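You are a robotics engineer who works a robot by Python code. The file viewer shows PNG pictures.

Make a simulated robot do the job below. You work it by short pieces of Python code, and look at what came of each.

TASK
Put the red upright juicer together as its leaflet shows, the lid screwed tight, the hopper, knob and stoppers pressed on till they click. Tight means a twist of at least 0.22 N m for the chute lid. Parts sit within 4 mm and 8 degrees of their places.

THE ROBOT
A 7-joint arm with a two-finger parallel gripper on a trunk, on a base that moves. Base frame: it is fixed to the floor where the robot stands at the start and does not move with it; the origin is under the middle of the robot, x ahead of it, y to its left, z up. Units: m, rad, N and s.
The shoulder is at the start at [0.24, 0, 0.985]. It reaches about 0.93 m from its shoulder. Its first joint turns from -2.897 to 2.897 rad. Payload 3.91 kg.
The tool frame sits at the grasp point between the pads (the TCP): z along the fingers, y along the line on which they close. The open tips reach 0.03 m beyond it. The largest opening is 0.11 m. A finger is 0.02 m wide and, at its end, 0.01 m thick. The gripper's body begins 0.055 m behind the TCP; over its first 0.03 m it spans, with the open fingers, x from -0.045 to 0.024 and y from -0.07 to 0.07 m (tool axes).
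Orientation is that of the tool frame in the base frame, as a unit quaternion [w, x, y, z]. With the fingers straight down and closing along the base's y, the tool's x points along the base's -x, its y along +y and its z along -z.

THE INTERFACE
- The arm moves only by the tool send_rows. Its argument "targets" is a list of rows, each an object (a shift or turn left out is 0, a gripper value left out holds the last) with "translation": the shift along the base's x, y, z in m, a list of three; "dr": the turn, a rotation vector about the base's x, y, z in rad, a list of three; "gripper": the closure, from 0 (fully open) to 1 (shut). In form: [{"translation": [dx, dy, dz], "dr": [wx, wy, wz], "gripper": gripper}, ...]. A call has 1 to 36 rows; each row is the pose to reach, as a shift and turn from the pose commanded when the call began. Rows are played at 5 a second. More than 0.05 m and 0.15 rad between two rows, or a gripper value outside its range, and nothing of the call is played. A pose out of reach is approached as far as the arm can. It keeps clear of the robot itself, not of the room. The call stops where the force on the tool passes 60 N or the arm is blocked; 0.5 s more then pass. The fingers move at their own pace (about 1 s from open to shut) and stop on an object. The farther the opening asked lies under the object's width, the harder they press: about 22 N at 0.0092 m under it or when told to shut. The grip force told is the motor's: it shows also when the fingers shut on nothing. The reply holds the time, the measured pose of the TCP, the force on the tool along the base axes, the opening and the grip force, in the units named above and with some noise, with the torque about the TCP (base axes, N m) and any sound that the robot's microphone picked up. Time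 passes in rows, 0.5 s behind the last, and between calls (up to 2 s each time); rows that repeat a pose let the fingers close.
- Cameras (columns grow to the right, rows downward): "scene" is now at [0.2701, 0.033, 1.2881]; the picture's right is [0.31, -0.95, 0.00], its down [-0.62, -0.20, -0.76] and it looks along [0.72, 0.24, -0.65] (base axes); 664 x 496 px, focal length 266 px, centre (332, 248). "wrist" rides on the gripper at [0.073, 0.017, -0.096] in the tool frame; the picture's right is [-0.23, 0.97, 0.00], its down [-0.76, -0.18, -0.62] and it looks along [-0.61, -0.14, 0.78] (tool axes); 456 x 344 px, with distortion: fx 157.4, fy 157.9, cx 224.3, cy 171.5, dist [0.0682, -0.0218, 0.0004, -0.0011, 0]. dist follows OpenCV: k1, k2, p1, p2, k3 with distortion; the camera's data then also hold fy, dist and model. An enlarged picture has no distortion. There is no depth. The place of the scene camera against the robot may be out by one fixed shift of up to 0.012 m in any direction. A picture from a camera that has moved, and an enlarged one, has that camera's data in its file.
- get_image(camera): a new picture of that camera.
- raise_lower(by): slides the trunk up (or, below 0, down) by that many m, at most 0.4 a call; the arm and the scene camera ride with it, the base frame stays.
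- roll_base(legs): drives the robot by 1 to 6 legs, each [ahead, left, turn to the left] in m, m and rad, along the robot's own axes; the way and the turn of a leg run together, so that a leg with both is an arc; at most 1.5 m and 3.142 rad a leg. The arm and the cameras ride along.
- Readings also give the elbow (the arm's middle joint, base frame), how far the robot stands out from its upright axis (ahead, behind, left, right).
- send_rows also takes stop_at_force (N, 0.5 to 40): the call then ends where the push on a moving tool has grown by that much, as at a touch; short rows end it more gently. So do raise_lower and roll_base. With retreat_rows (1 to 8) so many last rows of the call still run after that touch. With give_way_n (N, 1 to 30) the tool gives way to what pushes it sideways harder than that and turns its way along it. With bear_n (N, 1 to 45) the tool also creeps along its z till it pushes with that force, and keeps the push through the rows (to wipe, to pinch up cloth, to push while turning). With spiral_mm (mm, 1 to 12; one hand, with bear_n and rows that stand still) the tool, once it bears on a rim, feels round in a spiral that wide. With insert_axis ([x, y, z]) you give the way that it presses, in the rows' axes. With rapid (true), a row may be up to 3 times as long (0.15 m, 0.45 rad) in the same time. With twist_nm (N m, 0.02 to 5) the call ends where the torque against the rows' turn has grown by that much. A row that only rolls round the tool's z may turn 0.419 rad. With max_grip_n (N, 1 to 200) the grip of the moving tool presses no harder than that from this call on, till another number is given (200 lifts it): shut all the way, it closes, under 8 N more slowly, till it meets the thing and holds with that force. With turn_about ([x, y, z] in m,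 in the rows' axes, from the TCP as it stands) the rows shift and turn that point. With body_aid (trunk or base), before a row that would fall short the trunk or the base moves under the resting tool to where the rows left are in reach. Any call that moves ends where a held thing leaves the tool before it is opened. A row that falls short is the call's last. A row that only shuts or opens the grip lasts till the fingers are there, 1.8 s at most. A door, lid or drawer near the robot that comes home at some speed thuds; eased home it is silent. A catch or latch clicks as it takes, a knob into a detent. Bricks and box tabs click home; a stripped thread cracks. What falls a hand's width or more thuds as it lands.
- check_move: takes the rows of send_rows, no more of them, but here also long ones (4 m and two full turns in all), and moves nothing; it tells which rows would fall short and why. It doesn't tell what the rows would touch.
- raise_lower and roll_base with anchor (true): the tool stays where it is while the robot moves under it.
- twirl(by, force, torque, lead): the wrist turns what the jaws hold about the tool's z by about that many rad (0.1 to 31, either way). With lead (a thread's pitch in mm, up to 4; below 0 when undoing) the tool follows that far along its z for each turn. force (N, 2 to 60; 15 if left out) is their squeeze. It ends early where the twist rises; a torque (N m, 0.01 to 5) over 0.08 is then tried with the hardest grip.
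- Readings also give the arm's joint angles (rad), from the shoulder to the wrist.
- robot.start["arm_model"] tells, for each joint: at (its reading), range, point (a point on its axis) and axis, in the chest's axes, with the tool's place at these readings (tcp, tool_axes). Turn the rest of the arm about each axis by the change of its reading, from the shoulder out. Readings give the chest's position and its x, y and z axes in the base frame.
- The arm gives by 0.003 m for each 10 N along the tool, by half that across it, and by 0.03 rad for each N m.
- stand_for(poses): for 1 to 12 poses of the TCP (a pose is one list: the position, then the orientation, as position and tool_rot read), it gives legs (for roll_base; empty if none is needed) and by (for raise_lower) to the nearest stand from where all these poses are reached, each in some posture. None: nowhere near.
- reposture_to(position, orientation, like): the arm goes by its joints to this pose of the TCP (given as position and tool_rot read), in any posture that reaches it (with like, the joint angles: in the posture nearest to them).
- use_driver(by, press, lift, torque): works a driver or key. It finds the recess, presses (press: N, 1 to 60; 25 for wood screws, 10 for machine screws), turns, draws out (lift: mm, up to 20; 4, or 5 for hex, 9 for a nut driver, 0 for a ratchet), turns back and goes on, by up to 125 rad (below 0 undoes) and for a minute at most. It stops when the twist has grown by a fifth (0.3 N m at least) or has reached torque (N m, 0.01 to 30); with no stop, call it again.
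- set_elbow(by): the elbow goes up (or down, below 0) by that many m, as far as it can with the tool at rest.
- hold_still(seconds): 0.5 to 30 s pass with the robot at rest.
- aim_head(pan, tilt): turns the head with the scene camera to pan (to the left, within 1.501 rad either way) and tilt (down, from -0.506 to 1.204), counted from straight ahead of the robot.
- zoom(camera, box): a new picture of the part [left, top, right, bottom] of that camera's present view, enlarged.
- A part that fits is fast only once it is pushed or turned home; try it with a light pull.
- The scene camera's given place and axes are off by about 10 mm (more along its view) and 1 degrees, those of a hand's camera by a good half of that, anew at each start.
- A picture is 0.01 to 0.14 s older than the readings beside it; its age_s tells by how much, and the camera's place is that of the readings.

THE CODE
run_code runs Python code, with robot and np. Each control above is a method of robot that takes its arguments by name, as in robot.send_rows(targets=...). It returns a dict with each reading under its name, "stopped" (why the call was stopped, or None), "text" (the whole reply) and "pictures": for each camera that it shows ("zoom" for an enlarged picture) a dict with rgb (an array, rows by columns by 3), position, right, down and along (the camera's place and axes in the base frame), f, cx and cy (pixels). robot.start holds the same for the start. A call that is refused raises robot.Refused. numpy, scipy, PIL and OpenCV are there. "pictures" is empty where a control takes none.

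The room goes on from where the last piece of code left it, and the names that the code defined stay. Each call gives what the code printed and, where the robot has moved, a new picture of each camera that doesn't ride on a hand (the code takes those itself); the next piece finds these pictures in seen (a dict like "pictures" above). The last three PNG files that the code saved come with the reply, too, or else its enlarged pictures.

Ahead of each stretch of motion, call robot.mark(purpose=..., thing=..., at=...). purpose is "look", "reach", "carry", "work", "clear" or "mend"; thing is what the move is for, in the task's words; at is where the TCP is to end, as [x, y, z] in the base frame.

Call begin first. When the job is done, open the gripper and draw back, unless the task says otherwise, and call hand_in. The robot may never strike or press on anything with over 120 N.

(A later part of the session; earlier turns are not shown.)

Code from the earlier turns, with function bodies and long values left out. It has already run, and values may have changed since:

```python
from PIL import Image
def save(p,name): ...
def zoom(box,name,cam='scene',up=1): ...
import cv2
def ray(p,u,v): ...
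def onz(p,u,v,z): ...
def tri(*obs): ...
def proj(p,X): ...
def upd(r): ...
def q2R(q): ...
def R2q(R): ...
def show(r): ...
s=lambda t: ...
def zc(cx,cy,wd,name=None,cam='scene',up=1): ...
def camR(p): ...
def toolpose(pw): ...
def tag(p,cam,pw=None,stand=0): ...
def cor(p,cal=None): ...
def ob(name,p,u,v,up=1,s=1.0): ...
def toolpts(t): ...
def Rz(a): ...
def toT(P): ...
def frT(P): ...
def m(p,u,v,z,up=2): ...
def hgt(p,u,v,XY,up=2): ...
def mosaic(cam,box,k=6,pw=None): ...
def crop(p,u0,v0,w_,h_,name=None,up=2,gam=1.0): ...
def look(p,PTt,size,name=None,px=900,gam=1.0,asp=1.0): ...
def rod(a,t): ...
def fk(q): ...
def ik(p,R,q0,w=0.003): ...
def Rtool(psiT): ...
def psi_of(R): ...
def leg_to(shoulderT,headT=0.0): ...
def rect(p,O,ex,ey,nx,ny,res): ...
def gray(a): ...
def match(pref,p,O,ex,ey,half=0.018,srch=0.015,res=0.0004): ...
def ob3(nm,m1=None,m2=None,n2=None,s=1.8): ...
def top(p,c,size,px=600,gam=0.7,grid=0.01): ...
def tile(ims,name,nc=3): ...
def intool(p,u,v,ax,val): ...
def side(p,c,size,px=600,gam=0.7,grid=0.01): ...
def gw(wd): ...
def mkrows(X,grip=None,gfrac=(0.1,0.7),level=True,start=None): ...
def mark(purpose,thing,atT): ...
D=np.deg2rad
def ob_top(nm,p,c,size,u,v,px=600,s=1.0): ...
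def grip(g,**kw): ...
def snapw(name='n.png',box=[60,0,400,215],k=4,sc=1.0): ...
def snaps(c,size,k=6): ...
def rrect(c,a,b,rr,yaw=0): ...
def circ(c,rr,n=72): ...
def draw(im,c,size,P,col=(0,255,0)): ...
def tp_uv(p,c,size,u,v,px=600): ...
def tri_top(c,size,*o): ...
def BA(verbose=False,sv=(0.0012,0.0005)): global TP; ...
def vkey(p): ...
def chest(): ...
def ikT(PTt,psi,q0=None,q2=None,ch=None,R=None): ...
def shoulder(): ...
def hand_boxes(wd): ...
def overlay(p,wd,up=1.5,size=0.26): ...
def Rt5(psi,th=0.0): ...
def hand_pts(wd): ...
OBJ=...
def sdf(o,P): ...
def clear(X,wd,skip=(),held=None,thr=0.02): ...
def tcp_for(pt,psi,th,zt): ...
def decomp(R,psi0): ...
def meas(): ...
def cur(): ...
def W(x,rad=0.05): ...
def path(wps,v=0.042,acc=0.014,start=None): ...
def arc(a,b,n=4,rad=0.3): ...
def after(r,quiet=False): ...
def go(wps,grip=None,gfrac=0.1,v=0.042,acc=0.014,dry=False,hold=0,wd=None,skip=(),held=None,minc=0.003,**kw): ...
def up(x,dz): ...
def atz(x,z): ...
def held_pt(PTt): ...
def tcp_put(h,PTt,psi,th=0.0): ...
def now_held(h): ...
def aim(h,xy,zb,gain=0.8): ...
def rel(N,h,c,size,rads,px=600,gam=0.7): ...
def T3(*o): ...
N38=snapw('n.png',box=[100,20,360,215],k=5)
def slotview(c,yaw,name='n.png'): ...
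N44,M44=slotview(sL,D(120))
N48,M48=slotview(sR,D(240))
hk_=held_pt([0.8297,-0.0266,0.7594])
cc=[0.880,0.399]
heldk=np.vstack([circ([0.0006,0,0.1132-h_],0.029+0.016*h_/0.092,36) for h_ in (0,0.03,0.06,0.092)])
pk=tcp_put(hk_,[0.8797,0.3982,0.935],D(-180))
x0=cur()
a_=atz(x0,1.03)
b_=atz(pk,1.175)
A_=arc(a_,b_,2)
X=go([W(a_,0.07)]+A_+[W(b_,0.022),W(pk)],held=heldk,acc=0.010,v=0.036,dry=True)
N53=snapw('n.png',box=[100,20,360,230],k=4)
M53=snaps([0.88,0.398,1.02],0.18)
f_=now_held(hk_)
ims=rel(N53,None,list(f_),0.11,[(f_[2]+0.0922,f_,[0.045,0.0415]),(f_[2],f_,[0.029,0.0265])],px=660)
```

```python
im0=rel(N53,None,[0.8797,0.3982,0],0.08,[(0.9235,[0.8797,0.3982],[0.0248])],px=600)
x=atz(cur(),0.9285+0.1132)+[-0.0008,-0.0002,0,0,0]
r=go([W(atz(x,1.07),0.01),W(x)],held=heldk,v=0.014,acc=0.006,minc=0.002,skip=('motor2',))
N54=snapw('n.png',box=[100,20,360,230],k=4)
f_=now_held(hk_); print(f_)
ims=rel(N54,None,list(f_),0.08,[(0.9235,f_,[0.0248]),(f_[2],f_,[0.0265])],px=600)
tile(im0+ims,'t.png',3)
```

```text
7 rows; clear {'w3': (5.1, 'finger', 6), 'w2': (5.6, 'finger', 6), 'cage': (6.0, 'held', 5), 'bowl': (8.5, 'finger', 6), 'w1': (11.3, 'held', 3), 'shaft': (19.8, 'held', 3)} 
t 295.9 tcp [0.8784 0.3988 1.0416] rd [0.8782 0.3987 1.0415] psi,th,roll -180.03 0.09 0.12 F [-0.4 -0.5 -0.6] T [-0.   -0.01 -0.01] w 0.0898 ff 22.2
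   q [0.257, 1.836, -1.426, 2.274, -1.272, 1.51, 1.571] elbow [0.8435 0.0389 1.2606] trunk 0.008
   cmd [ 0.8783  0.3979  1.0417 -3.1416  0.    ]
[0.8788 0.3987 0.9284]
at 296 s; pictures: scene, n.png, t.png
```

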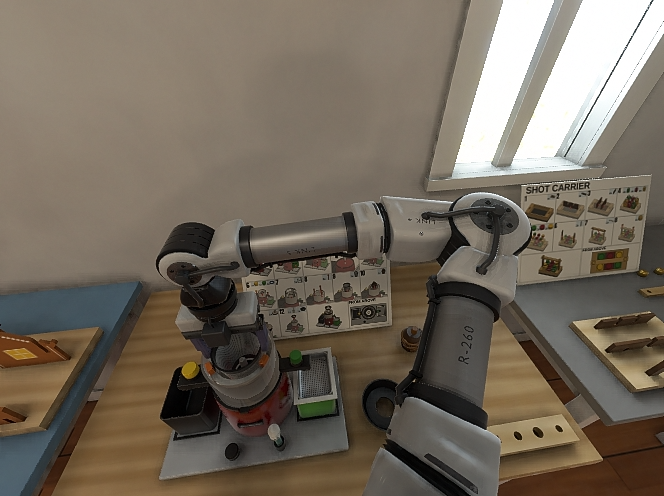

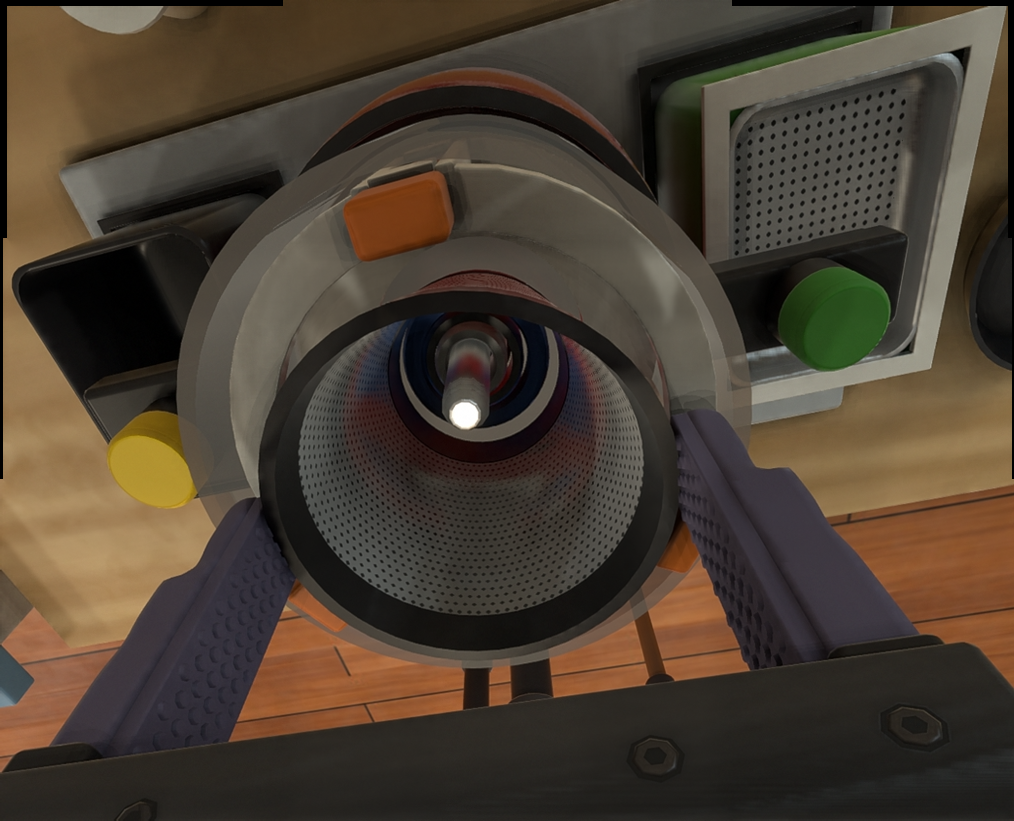

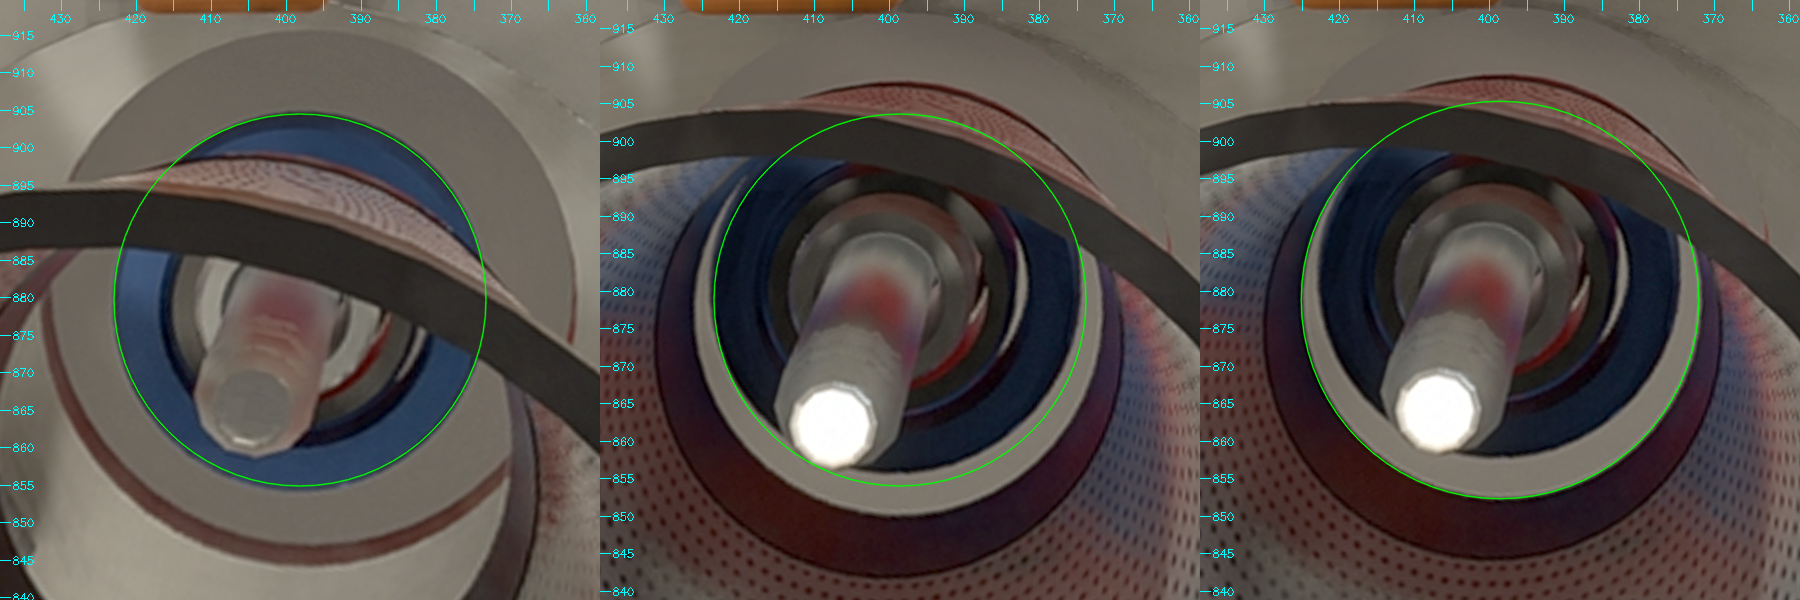

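```python
x=cur()+[0.0015,0.0008,-0.002,0,0]
r=go([W(x,0.001),W(atz(x,1.0252))],held=heldk,v=0.0025,acc=0.0012,minc=0.0005,skip=('motor2','cage'),stop_at_force=3)
N55=snapw('n.png',box=[100,20,360,230],k=4)
M55=snaps([0.88,0.398,1.0],0.15); Image.fromarray(M55['rgb']).save('s.png')
f_=now_held(hk_); print(f_)
ims=rel(N55,None,list(f_),0.08,[(0.9235,f_,[0.0248]),(f_[2],f_,[0.0265])],px=600)
tile(ims,'t.png',3)
```

```text
9 rows; clear {'w2': (4.3, 'held', 5), 'w1': (4.3, 'held', 5), 'w3': (4.4, 'held', 5), 'bowl': (4.7, 'finger', 3)} 
t 298.1 tcp [0.8805 0.3984 1.0275] rd [0.8801 0.3992 1.0264] psi,th,roll -180.02 0.08 0.20 F [ 0.4 -0.1  0.6] T [-0.01 -0.01 -0.02] w 0.0898 ff 21.5
   q [0.248, 1.824, -1.463, 2.276, -1.306, 1.491, 1.574] elbow [0.8458 0.0407 1.2533] trunk 0.008
   >> stopped in row 8: the force on the tool changed by as much as was asked; the commanded pose now lies on the row's line, as far along as the tool got
   cmd [ 0.8798  0.3987  1.0275 -3.1416  0.    ]
[0.8809 0.3981 0.9143]
at 298 s; pictures: scene, n.png, s.png, t.png
```

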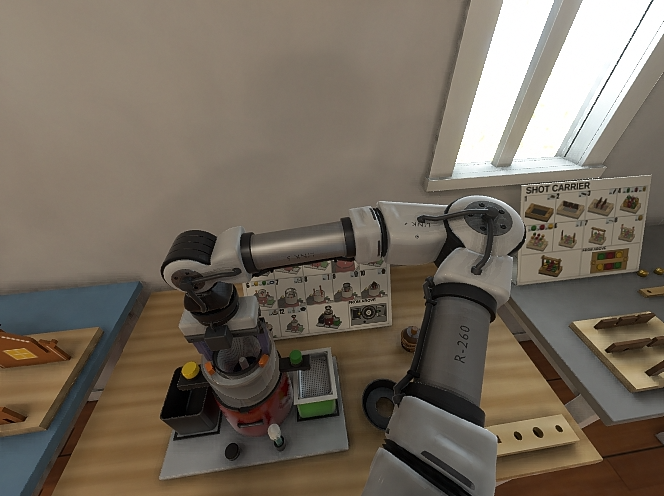

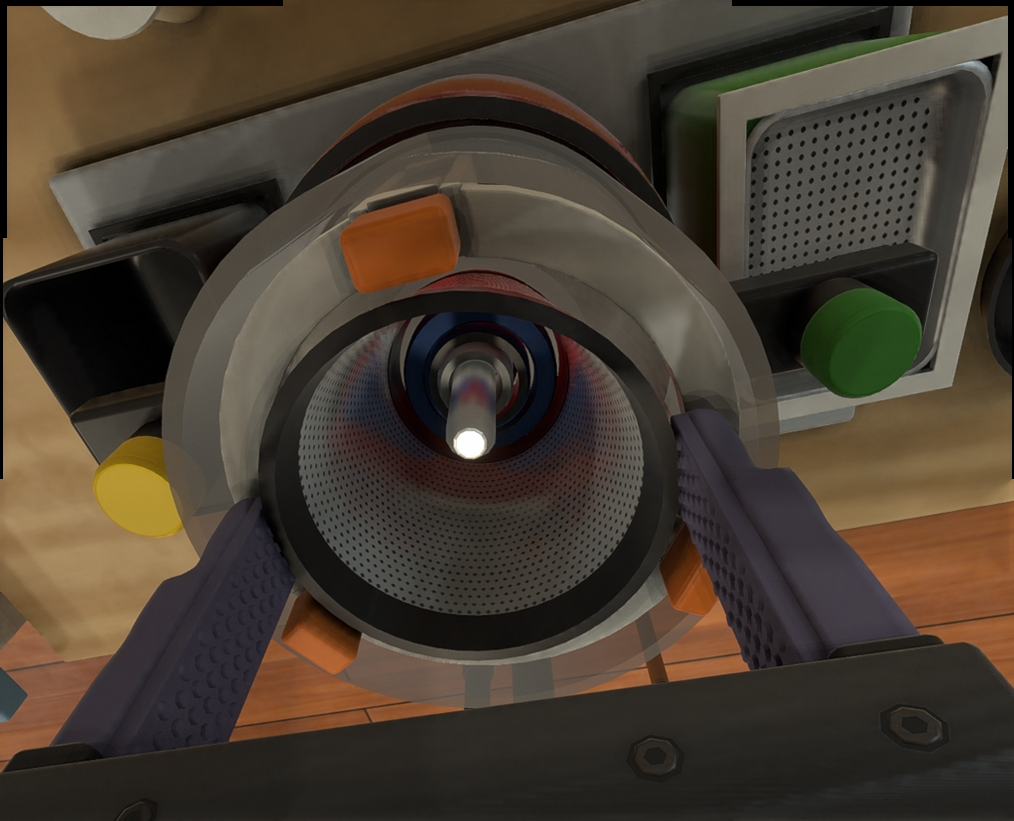

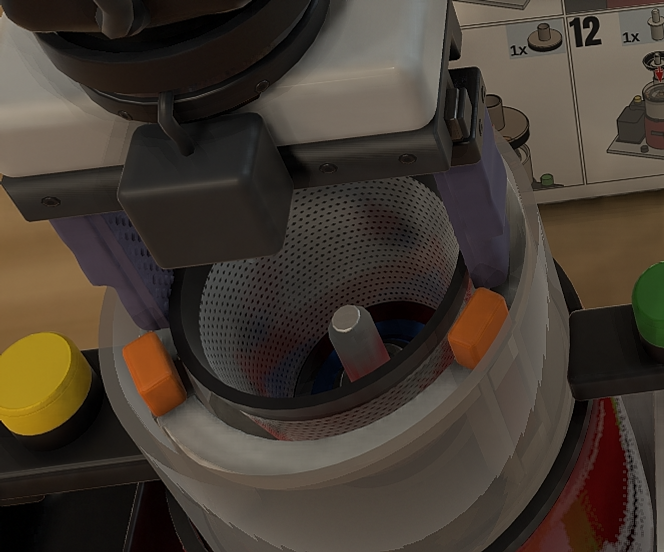

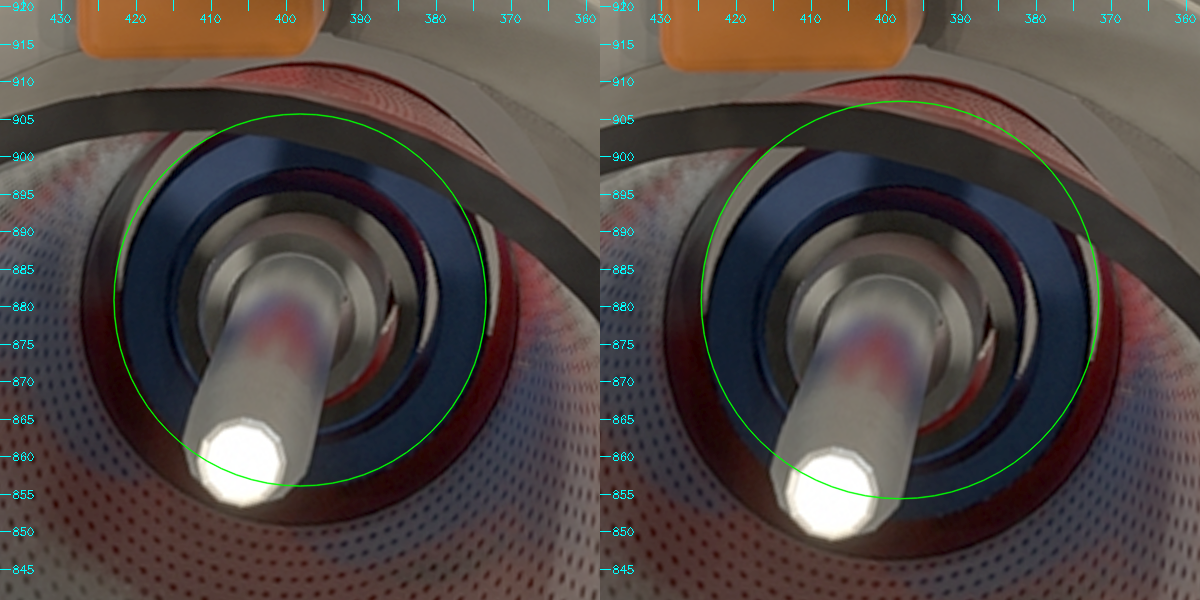

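```python
mark('clear','strainer basket',up(cur(),0.05))
r=grip(gw(0.0955))
OBJ['basket']=('tube',0.8803,0.3987,0.0415,0.045,0.99,1.006)
c=[0.976,-0.010,0.80]
ims=[]
for nm in ['M1','M2','M10','M11']:
    p_=globals()[nm]
    im=side(p_,c,0.13,px=600); cv2.putText(im,nm,(530,590),0,0.6,(255,255,255),1); ims.append(im)
tile(ims,'t.png',2)
```

```text
t 298.9 tcp [0.8802 0.4004 1.0273] rd [0.8794 0.4018 1.0276] psi,th,roll -180.14 0.22 0.15 F [-0.9 -0.7  0.4] T [-0.02  0.01  0.01] w 0.0958 ff 0.0
   q [0.244, 1.824, -1.463, 2.274, -1.306, 1.491, 1.576] elbow [0.8467 0.0432 1.2532] trunk 0.008
   >> mean force: [-0.01, -0.27, 0.17]
at 299 s; pictures: scene, t.png
```

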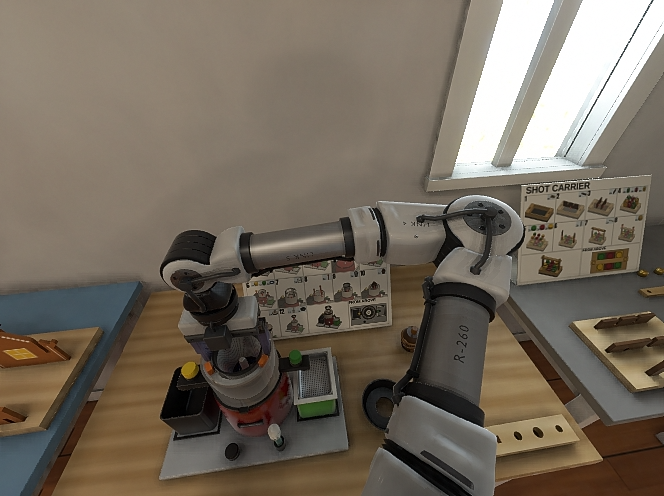

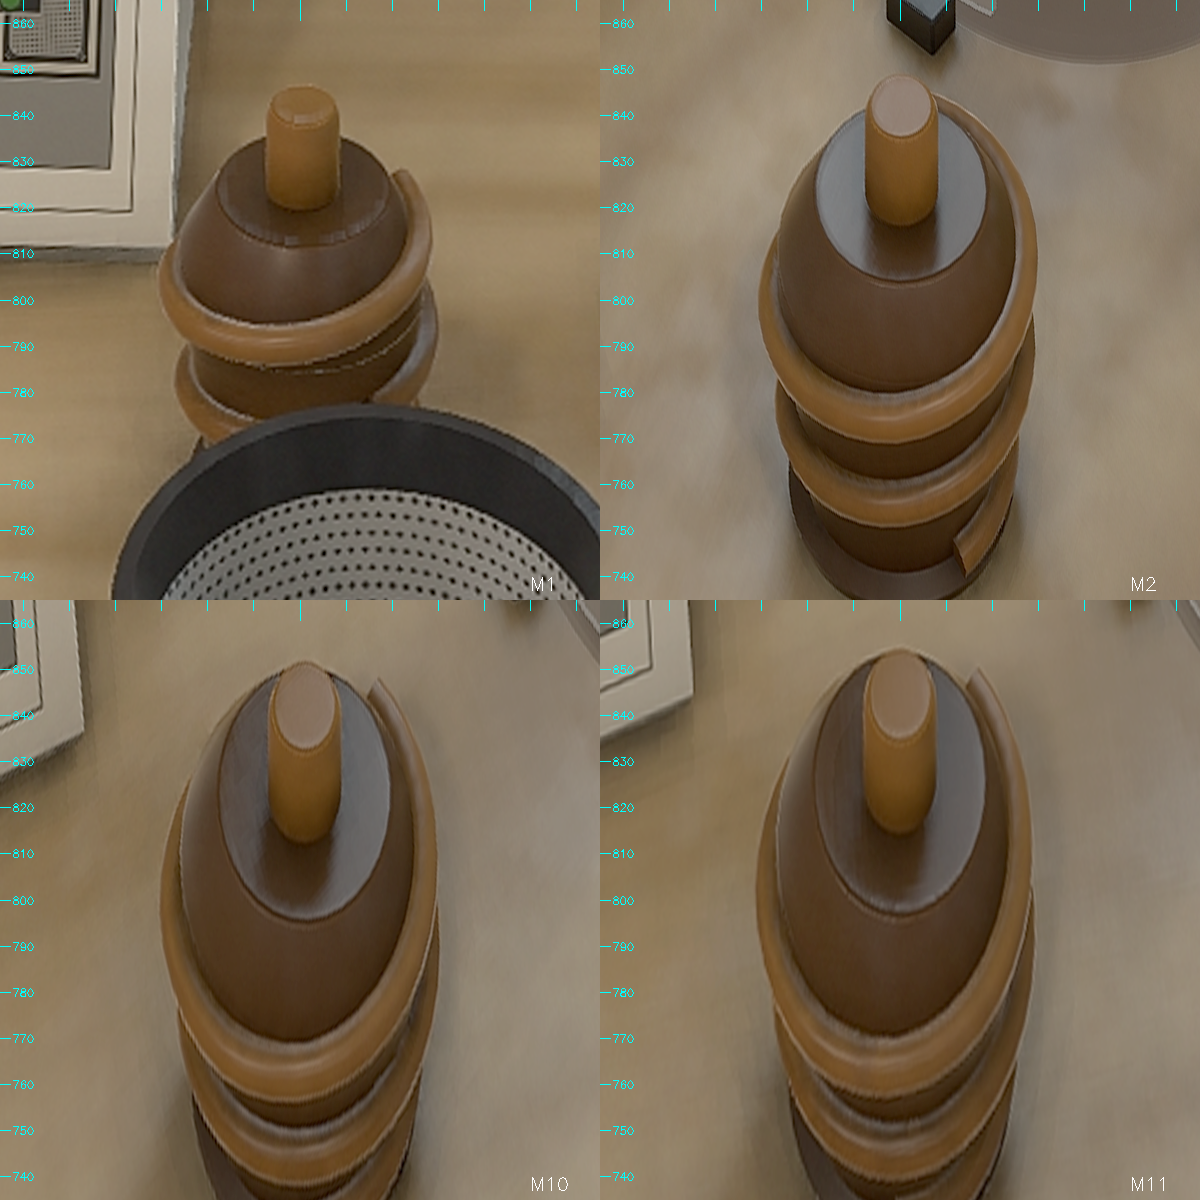

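```python
cA=[0.976,-0.0108]
OBJ['auger']=('cyl',cA[0],cA[1],0.031,0.7594,0.824); OBJ['pin']=('cyl',cA[0],cA[1],0.008,0.82,0.842)
gA=np.array([cA[0],cA[1],0.8562,D(-180),0])
x0=cur(); a_=atz(x0,1.10); b_=atz(gA,0.99)
A_=arc(a_,b_,2)
for w_,z_ in zip(A_,[1.09,1.04]): w_[2]=z_
mark('reach','auger',gA)
r=go([W(a_,0.035)]+A_+[W(b_,0.06),W(atz(gA,0.89))],grip=gw(0.034),gfrac=0.3,skip=('basket',),minc=0.001,acc=0.012)
N56=snapw('n.png',box=[100,20,360,230],k=4)
M56=snaps([0.88,0.398,1.0],0.15); Image.fromarray(M56['rgb']).save('s.png')
ims=rel(N56,None,cA+[0],0.08,[(0.842,cA,[0.0065,0.008]),(0.824,cA,[0.0185]),(0.7594,cA,[0.0245])],px=480)
tile(ims,'t.png',3)
```

```text
18 rows; clear {'w3': (5.7, 'finger', 0), 'bowl': (5.8, 'finger', 0), 'w2': (6.3, 'finger', 0), 'cage': (16.0, 'finger', 0)} 
t 302.9 tcp [ 0.9789 -0.012   0.8899] rd [ 0.9789 -0.0111  0.8908] psi,th,roll -179.87 0.14 -0.07 F [ 0.8  0.  -0.2] T [ 0.05 -0.   -0.02] w 0.0335 ff 0.1
   q [1.007, 1.482, -1.67, 1.843, -1.682, 1.501, 0.386] elbow [ 0.6319 -0.1148  1.1267] trunk 0.008
   cmd [ 0.976  -0.0108  0.89   -3.1416  0.    ]
at 303 s; pictures: scene, n.png, s.png, t.png
```

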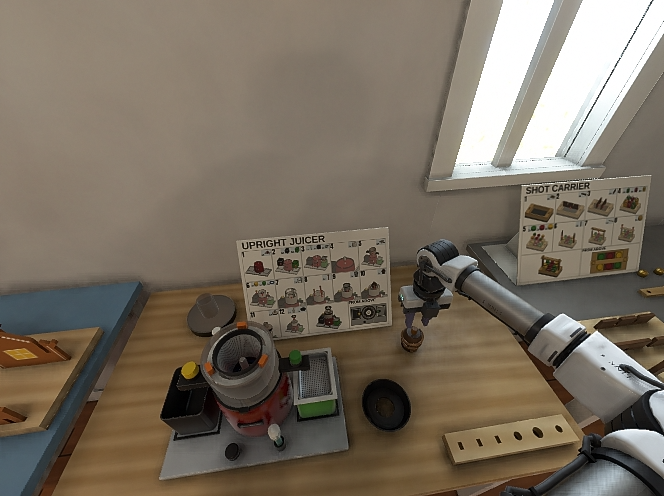

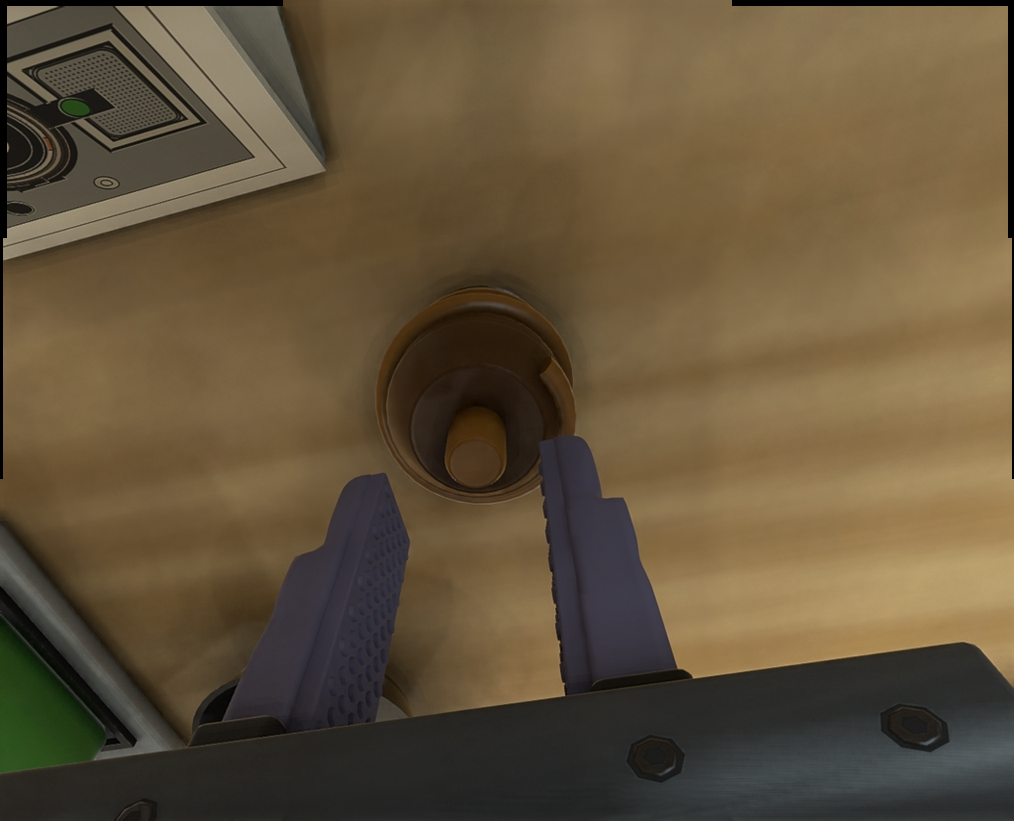

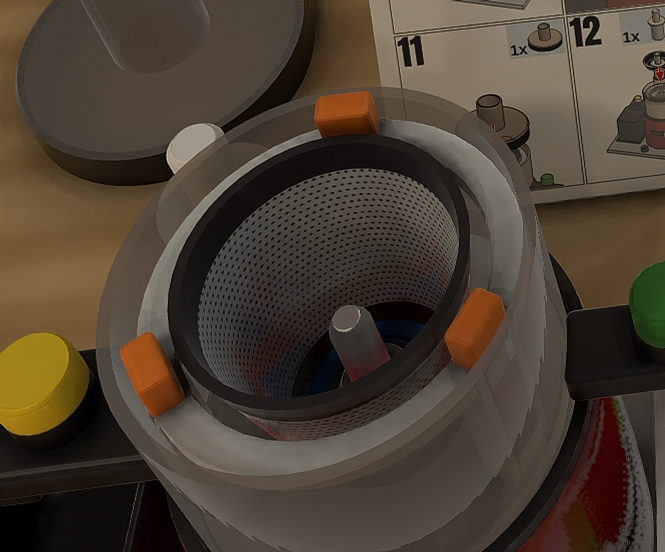

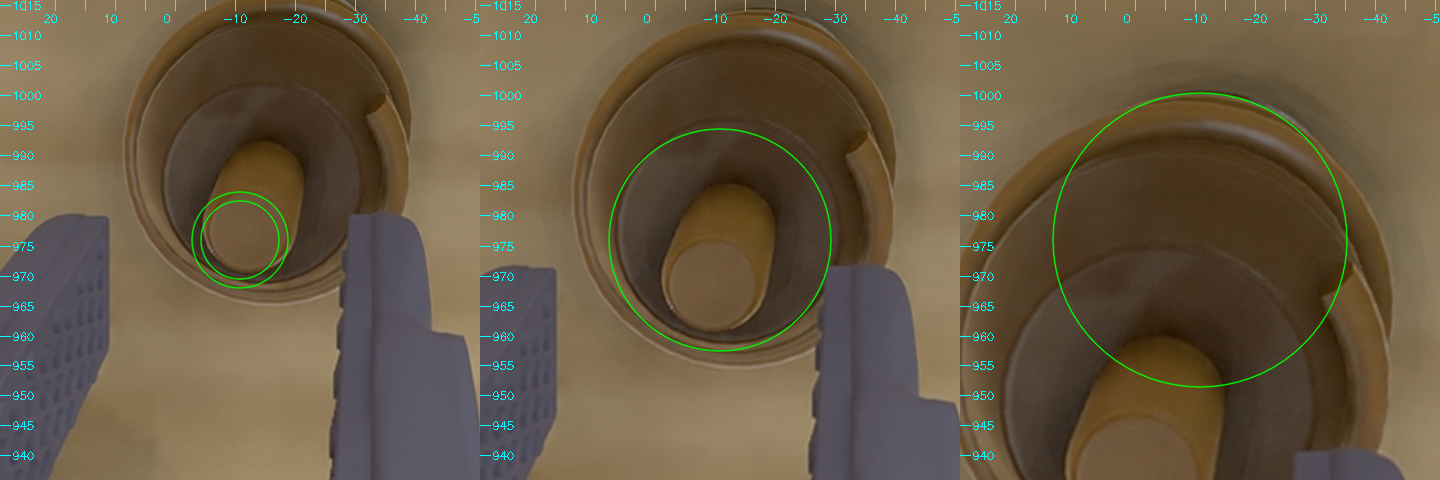

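```python
gA=np.array([0.9764,-0.0114,0.8565,D(-180),0])
r=go([W(atz(gA,0.875),0.01),W(gA)],v=0.012,acc=0.005,skip=('pin',),minc=0.001)
r=grip(1.0)
N57=snapw('n.png',box=[150,40,320,200],k=6)
cA=[0.977,-0.0117]
ims=rel(N57,None,cA+[0],0.08,[(0.842,cA,[0.0065,0.008]),(0.824,cA,[0.0185]),(0.7594,cA,[0.0245])],px=480)
M57=snaps([0.977,-0.0117,0.81],0.12)
ims+=rel(M57,None,cA+[0],0.08,[(0.824,cA,[0.0185]),(0.7594,cA,[0.0245])],px=480)
tile(ims,'t.png',3)
```

```text
6 rows; clear {'auger': (2.5, 'finger', 5)} 
t 304.4 tcp [ 0.9761 -0.0117  0.8574] rd [ 0.9768 -0.0108  0.8579] psi,th,roll -180.01 0.10 -0.01 F [ 0.1 -0.2  0.1] T [0.   0.02 0.02] w 0.0335 ff 0.0
   q [1.009, 1.445, -1.726, 1.827, -1.733, 1.457, 0.382] elbow [ 0.6314 -0.112   1.1089] trunk 0.008
   cmd [ 0.9764 -0.0114  0.8565 -3.1416  0.    ]
t 305.2 tcp [ 0.9765 -0.0118  0.8566] rd [ 0.9759 -0.0092  0.857 ] psi,th,roll -179.95 0.16 0.13 F [-0.8  0.1  0.2] T [ 0.01  0.01 -0.01] w 0.0154 ff 22.5
   q [1.007, 1.445, -1.726, 1.829, -1.733, 1.457, 0.384] elbow [ 0.63   -0.1109  1.1106] trunk 0.008
   >> mean force: [0.0, 0.17, 0.27]
at 305 s; pictures: scene, n.png, t.png
```

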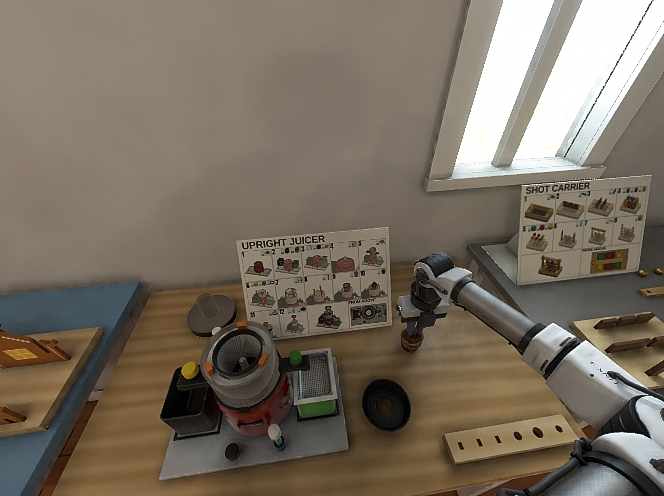

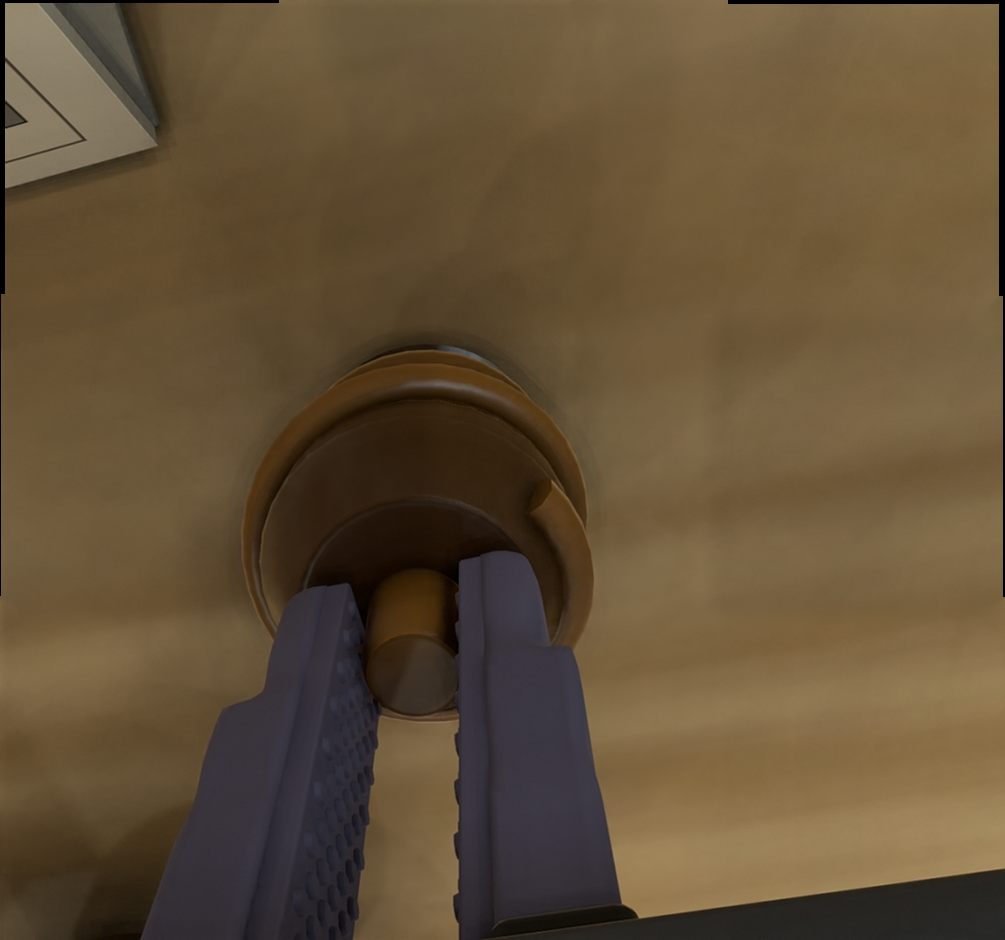

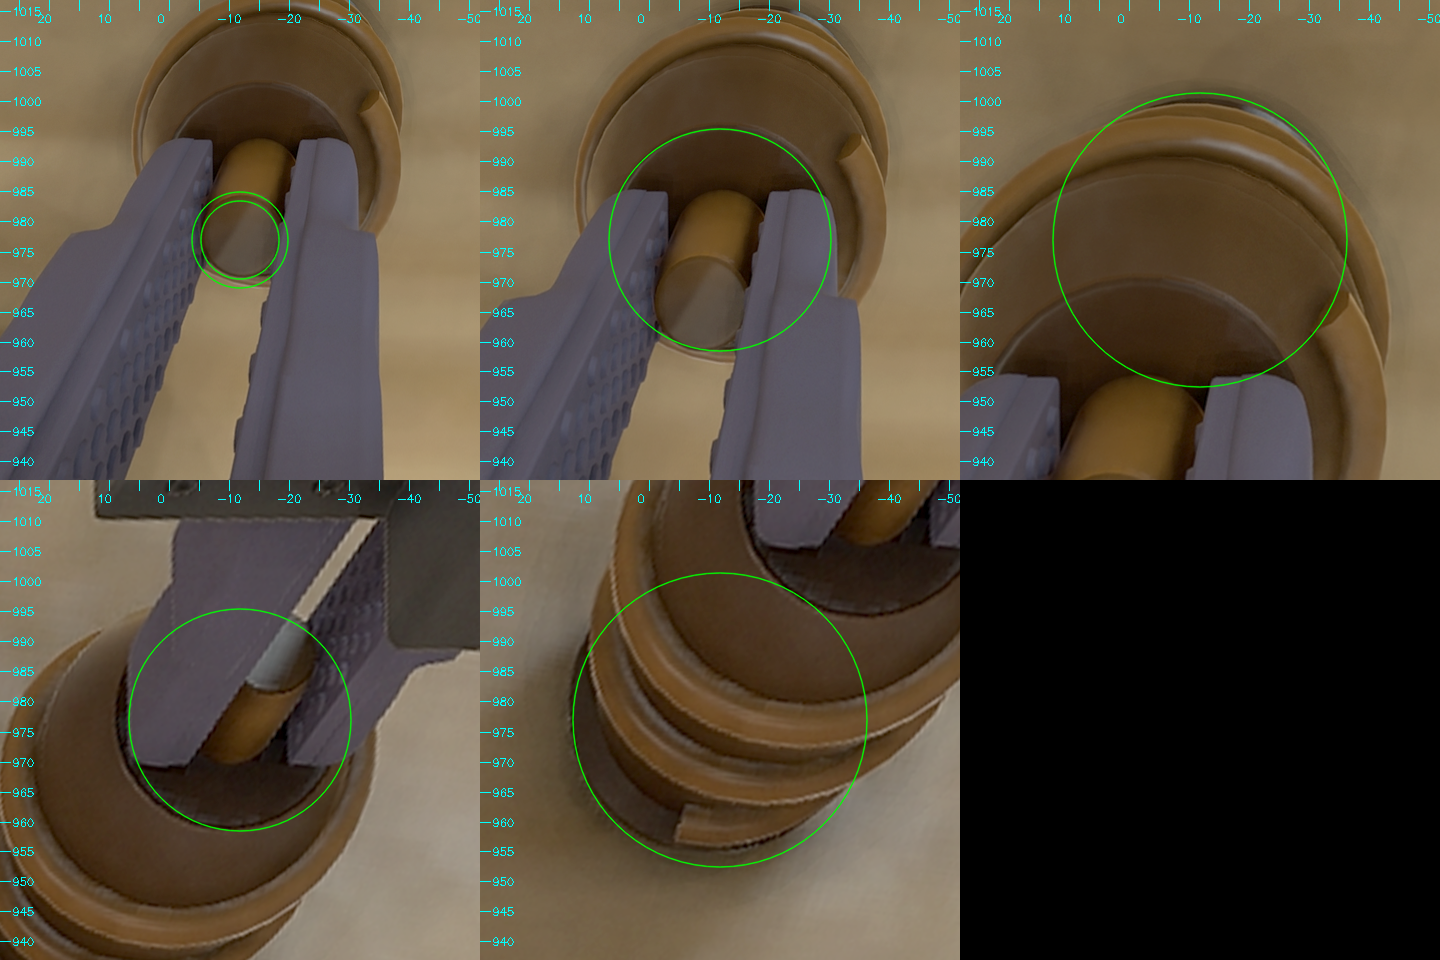

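```python
ha=held_pt([0.9768,-0.0116,0.7594]); print(ha)
OBJ.pop('auger',None); OBJ.pop('pin',None)
helda=np.vstack([circ([ha[0],ha[1],ha[2]-h_],r_,36) for h_,r_ in ((0,0.0245),(0.02,0.028),(0.04,0.0305),(0.05,0.0305))])
pa_=tcp_put(ha,[0.8800,0.3992,0.981],D(-180)); print(pa_)
x0=cur(); a_=atz(x0,1.02); b_=atz(pa_,1.165)
A_=arc(a_,b_,2)
for w_,z_ in zip(A_,[1.115,1.165]): w_[2]=z_
mark('carry','auger onto the shaft',atz(pa_,1.028))
r=go([W(a_,0.07)]+A_+[W(b_,0.022),W(pa_)],held=helda,acc=0.009,v=0.038,skip=('shaft',))
N58=snapw('n.png',box=[100,20,360,230],k=4)
M58=snaps([0.88,0.398,1.01],0.15); Image.fromarray(M58['rgb']).save('s.png')
f_=now_held(ha); print(f_)
cc=[0.8803,0.3987]
ims=rel(N55,None,cc+[0],0.1,[(1.006,cc,[0.045,0.0415]),(0.972,cc,[0.00675])],px=600)
ims+=rel(N58,None,cc+[0],0.1,[(1.006,cc,[0.045,0.0415]),(f_[2]+0.0646,f_,[0.0185])],px=600)
tile(ims,'t.png',2)
```

```text
[ 0.0006 -0.0004  0.0972]
[ 0.8794  0.3988  1.0782 -3.1416  0.    ]
24 rows; clear {'table': (8.5, 'held', 0), 'basket': (12.9, 'held', 22), 'cage': (19.8, 'held', 23)} 
t 310.4 tcp [0.8794 0.3987 1.0782] rd [0.8798 0.3986 1.0783] psi,th,roll -180.02 0.14 0.07 F [-0.3  1.2 -1.6] T [ 0.    0.   -0.01] w 0.0153 ff 22.4
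   q [0.253, 1.845, -1.326, 2.234, -1.204, 1.588, 1.56] elbow [0.8422 0.0385 1.2632] trunk 0.008
   cmd [ 0.8794  0.3988  1.0782 -3.1416  0.    ]
[0.8798 0.399  0.981 ]
at 310 s; pictures: scene, n.png, s.png, t.png
```

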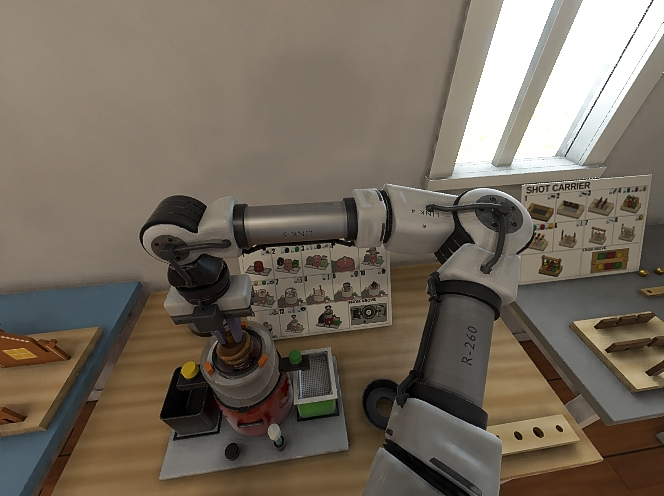

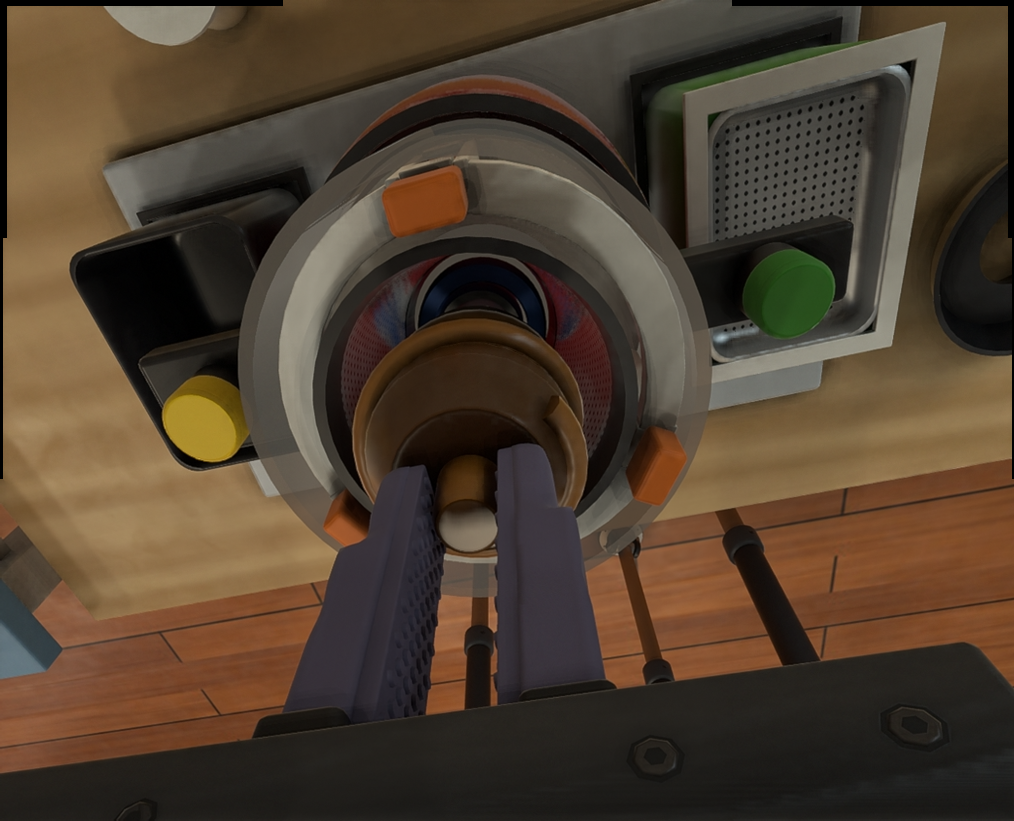

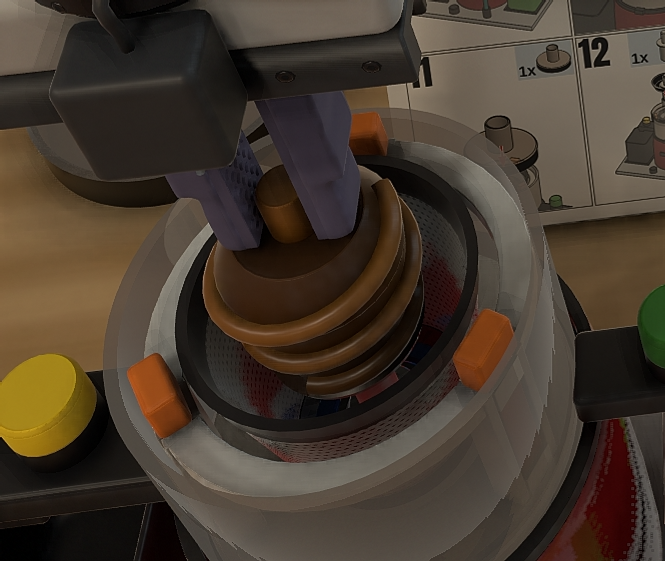

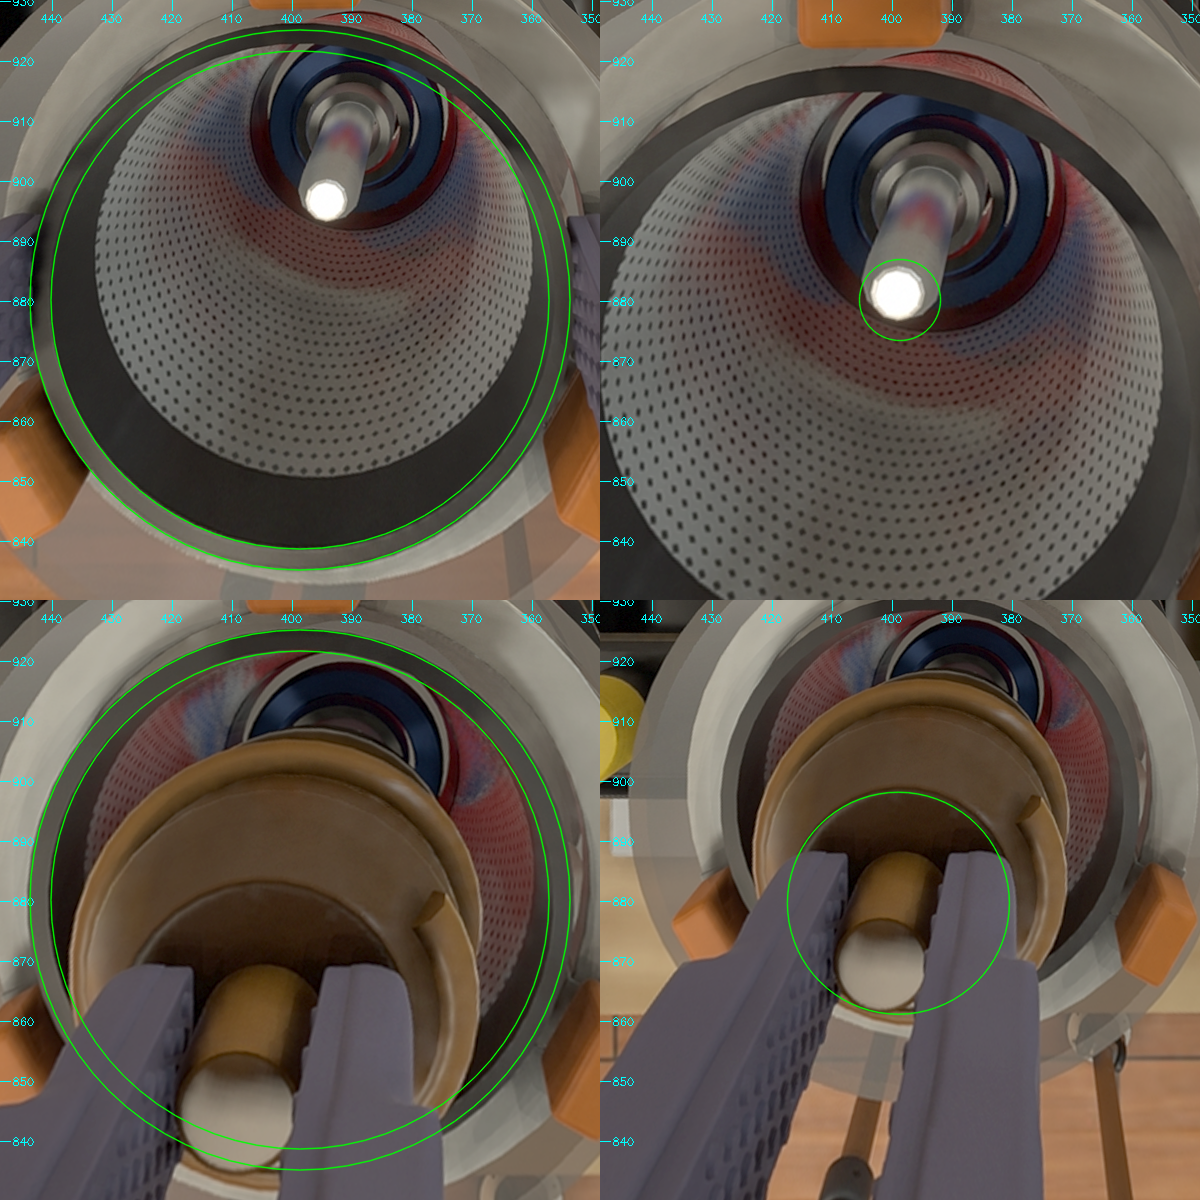

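```python
x=cur()+[0.0007,0.0002,-0.004,0,0]
r=go([W(x,0.001),W(atz(x,1.0235))],held=helda,v=0.004,acc=0.0015,skip=('shaft','motor2'),stop_at_force=4)
N59=snapw('n.png',box=[100,20,360,230],k=4)
M59=snaps([0.88,0.398,1.0],0.15); Image.fromarray(M59['rgb']).save('s.png')
print(now_held(ha))
```

```text
17 rows; clear {'basket': (10.2, 'held', 4), 'cage': (15.6, 'held', 8), 'w2': (18.3, 'held', 3), 'w1': (18.5, 'held', 3), 'w3': (19.6, 'held', 3)} 
t 314.0 tcp [0.88   0.3986 1.0291] rd [0.8808 0.3987 1.0302] psi,th,roll -179.94 0.01 -0.41 F [-0.5  3.  -1.3] T [ 0.2  -0.04 -0.01] w 0.0153 ff 22.0
   q [0.253, 1.798, -1.442, 2.278, -1.314, 1.513, 1.576] elbow [0.8483 0.0345 1.2459] trunk 0.009
   >> stopped in row 16: the force on the tool changed by as much as was asked; the commanded pose now lies on the row's line, as far along as the tool got
   cmd [ 0.8801  0.399   1.0291 -3.1416  0.    ]
[0.8806 0.3998 0.932 ]
at 314 s; pictures: scene, n.png, s.png
```

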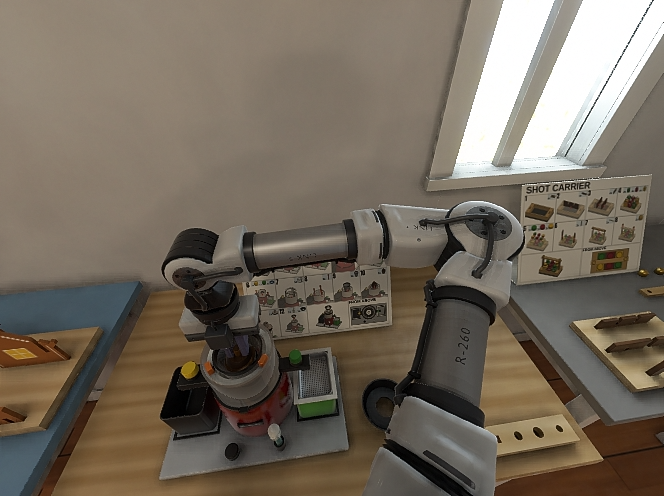

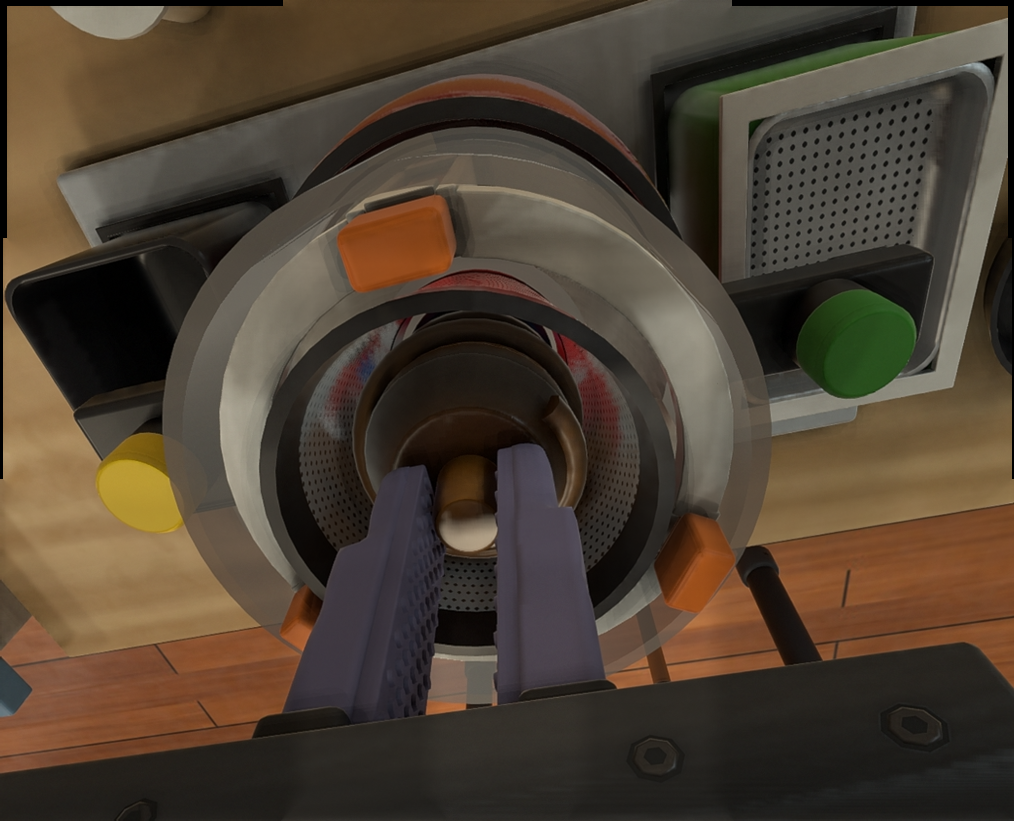

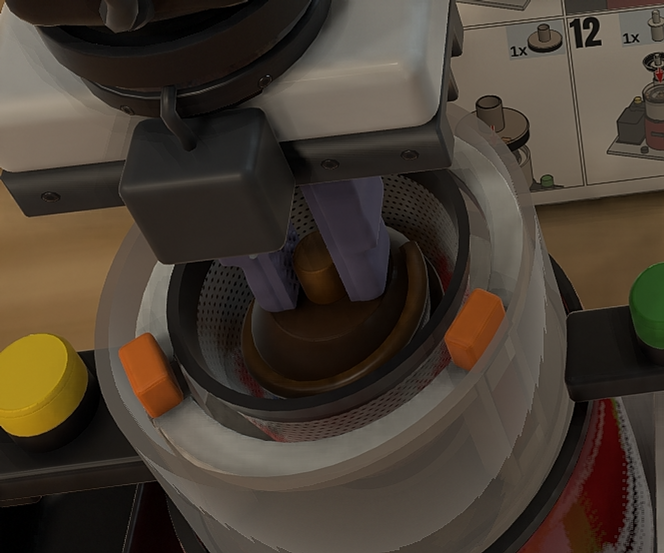

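```python
mark('clear','auger',up(cur(),0.05))
r=grip(gw(0.036))
N60=snapw(None,box=[150,40,320,200],k=6)
OBJ['auger']=('cyl',0.8805,0.3995,0.0305,0.931,0.9956); OBJ['pin']=('cyl',0.8805,0.3995,0.008,0.99,1.0136)
M60=snaps([1.12,0.55,0.81],0.26)
c=[1.151,0.571,0.80]
ims=[]
for nm in ['M1','M2','M10','M32']:
    p_=globals()[nm]
    im=side(p_,c,0.2,px=700); cv2.putText(im,nm,(630,690),0,0.6,(255,255,255),1); ims.append(im)
tile(ims,'t.png',2)
Image.fromarray(N60['rgb']).save('n.png')
```

```text
t 314.8 tcp [0.8805 0.3974 1.0293] rd [0.8804 0.3973 1.0287] psi,th,roll -179.96 0.09 0.09 F [-1.   0.5  0.2] T [-0.01 -0.02 -0.01] w 0.0362 ff 0.1
   q [0.25, 1.801, -1.445, 2.276, -1.312, 1.518, 1.576] elbow [0.8482 0.0372 1.2451] trunk 0.009
   >> mean force: [-0.32, 1.11, -0.68]
at 315 s; pictures: scene, t.png, n.png
```

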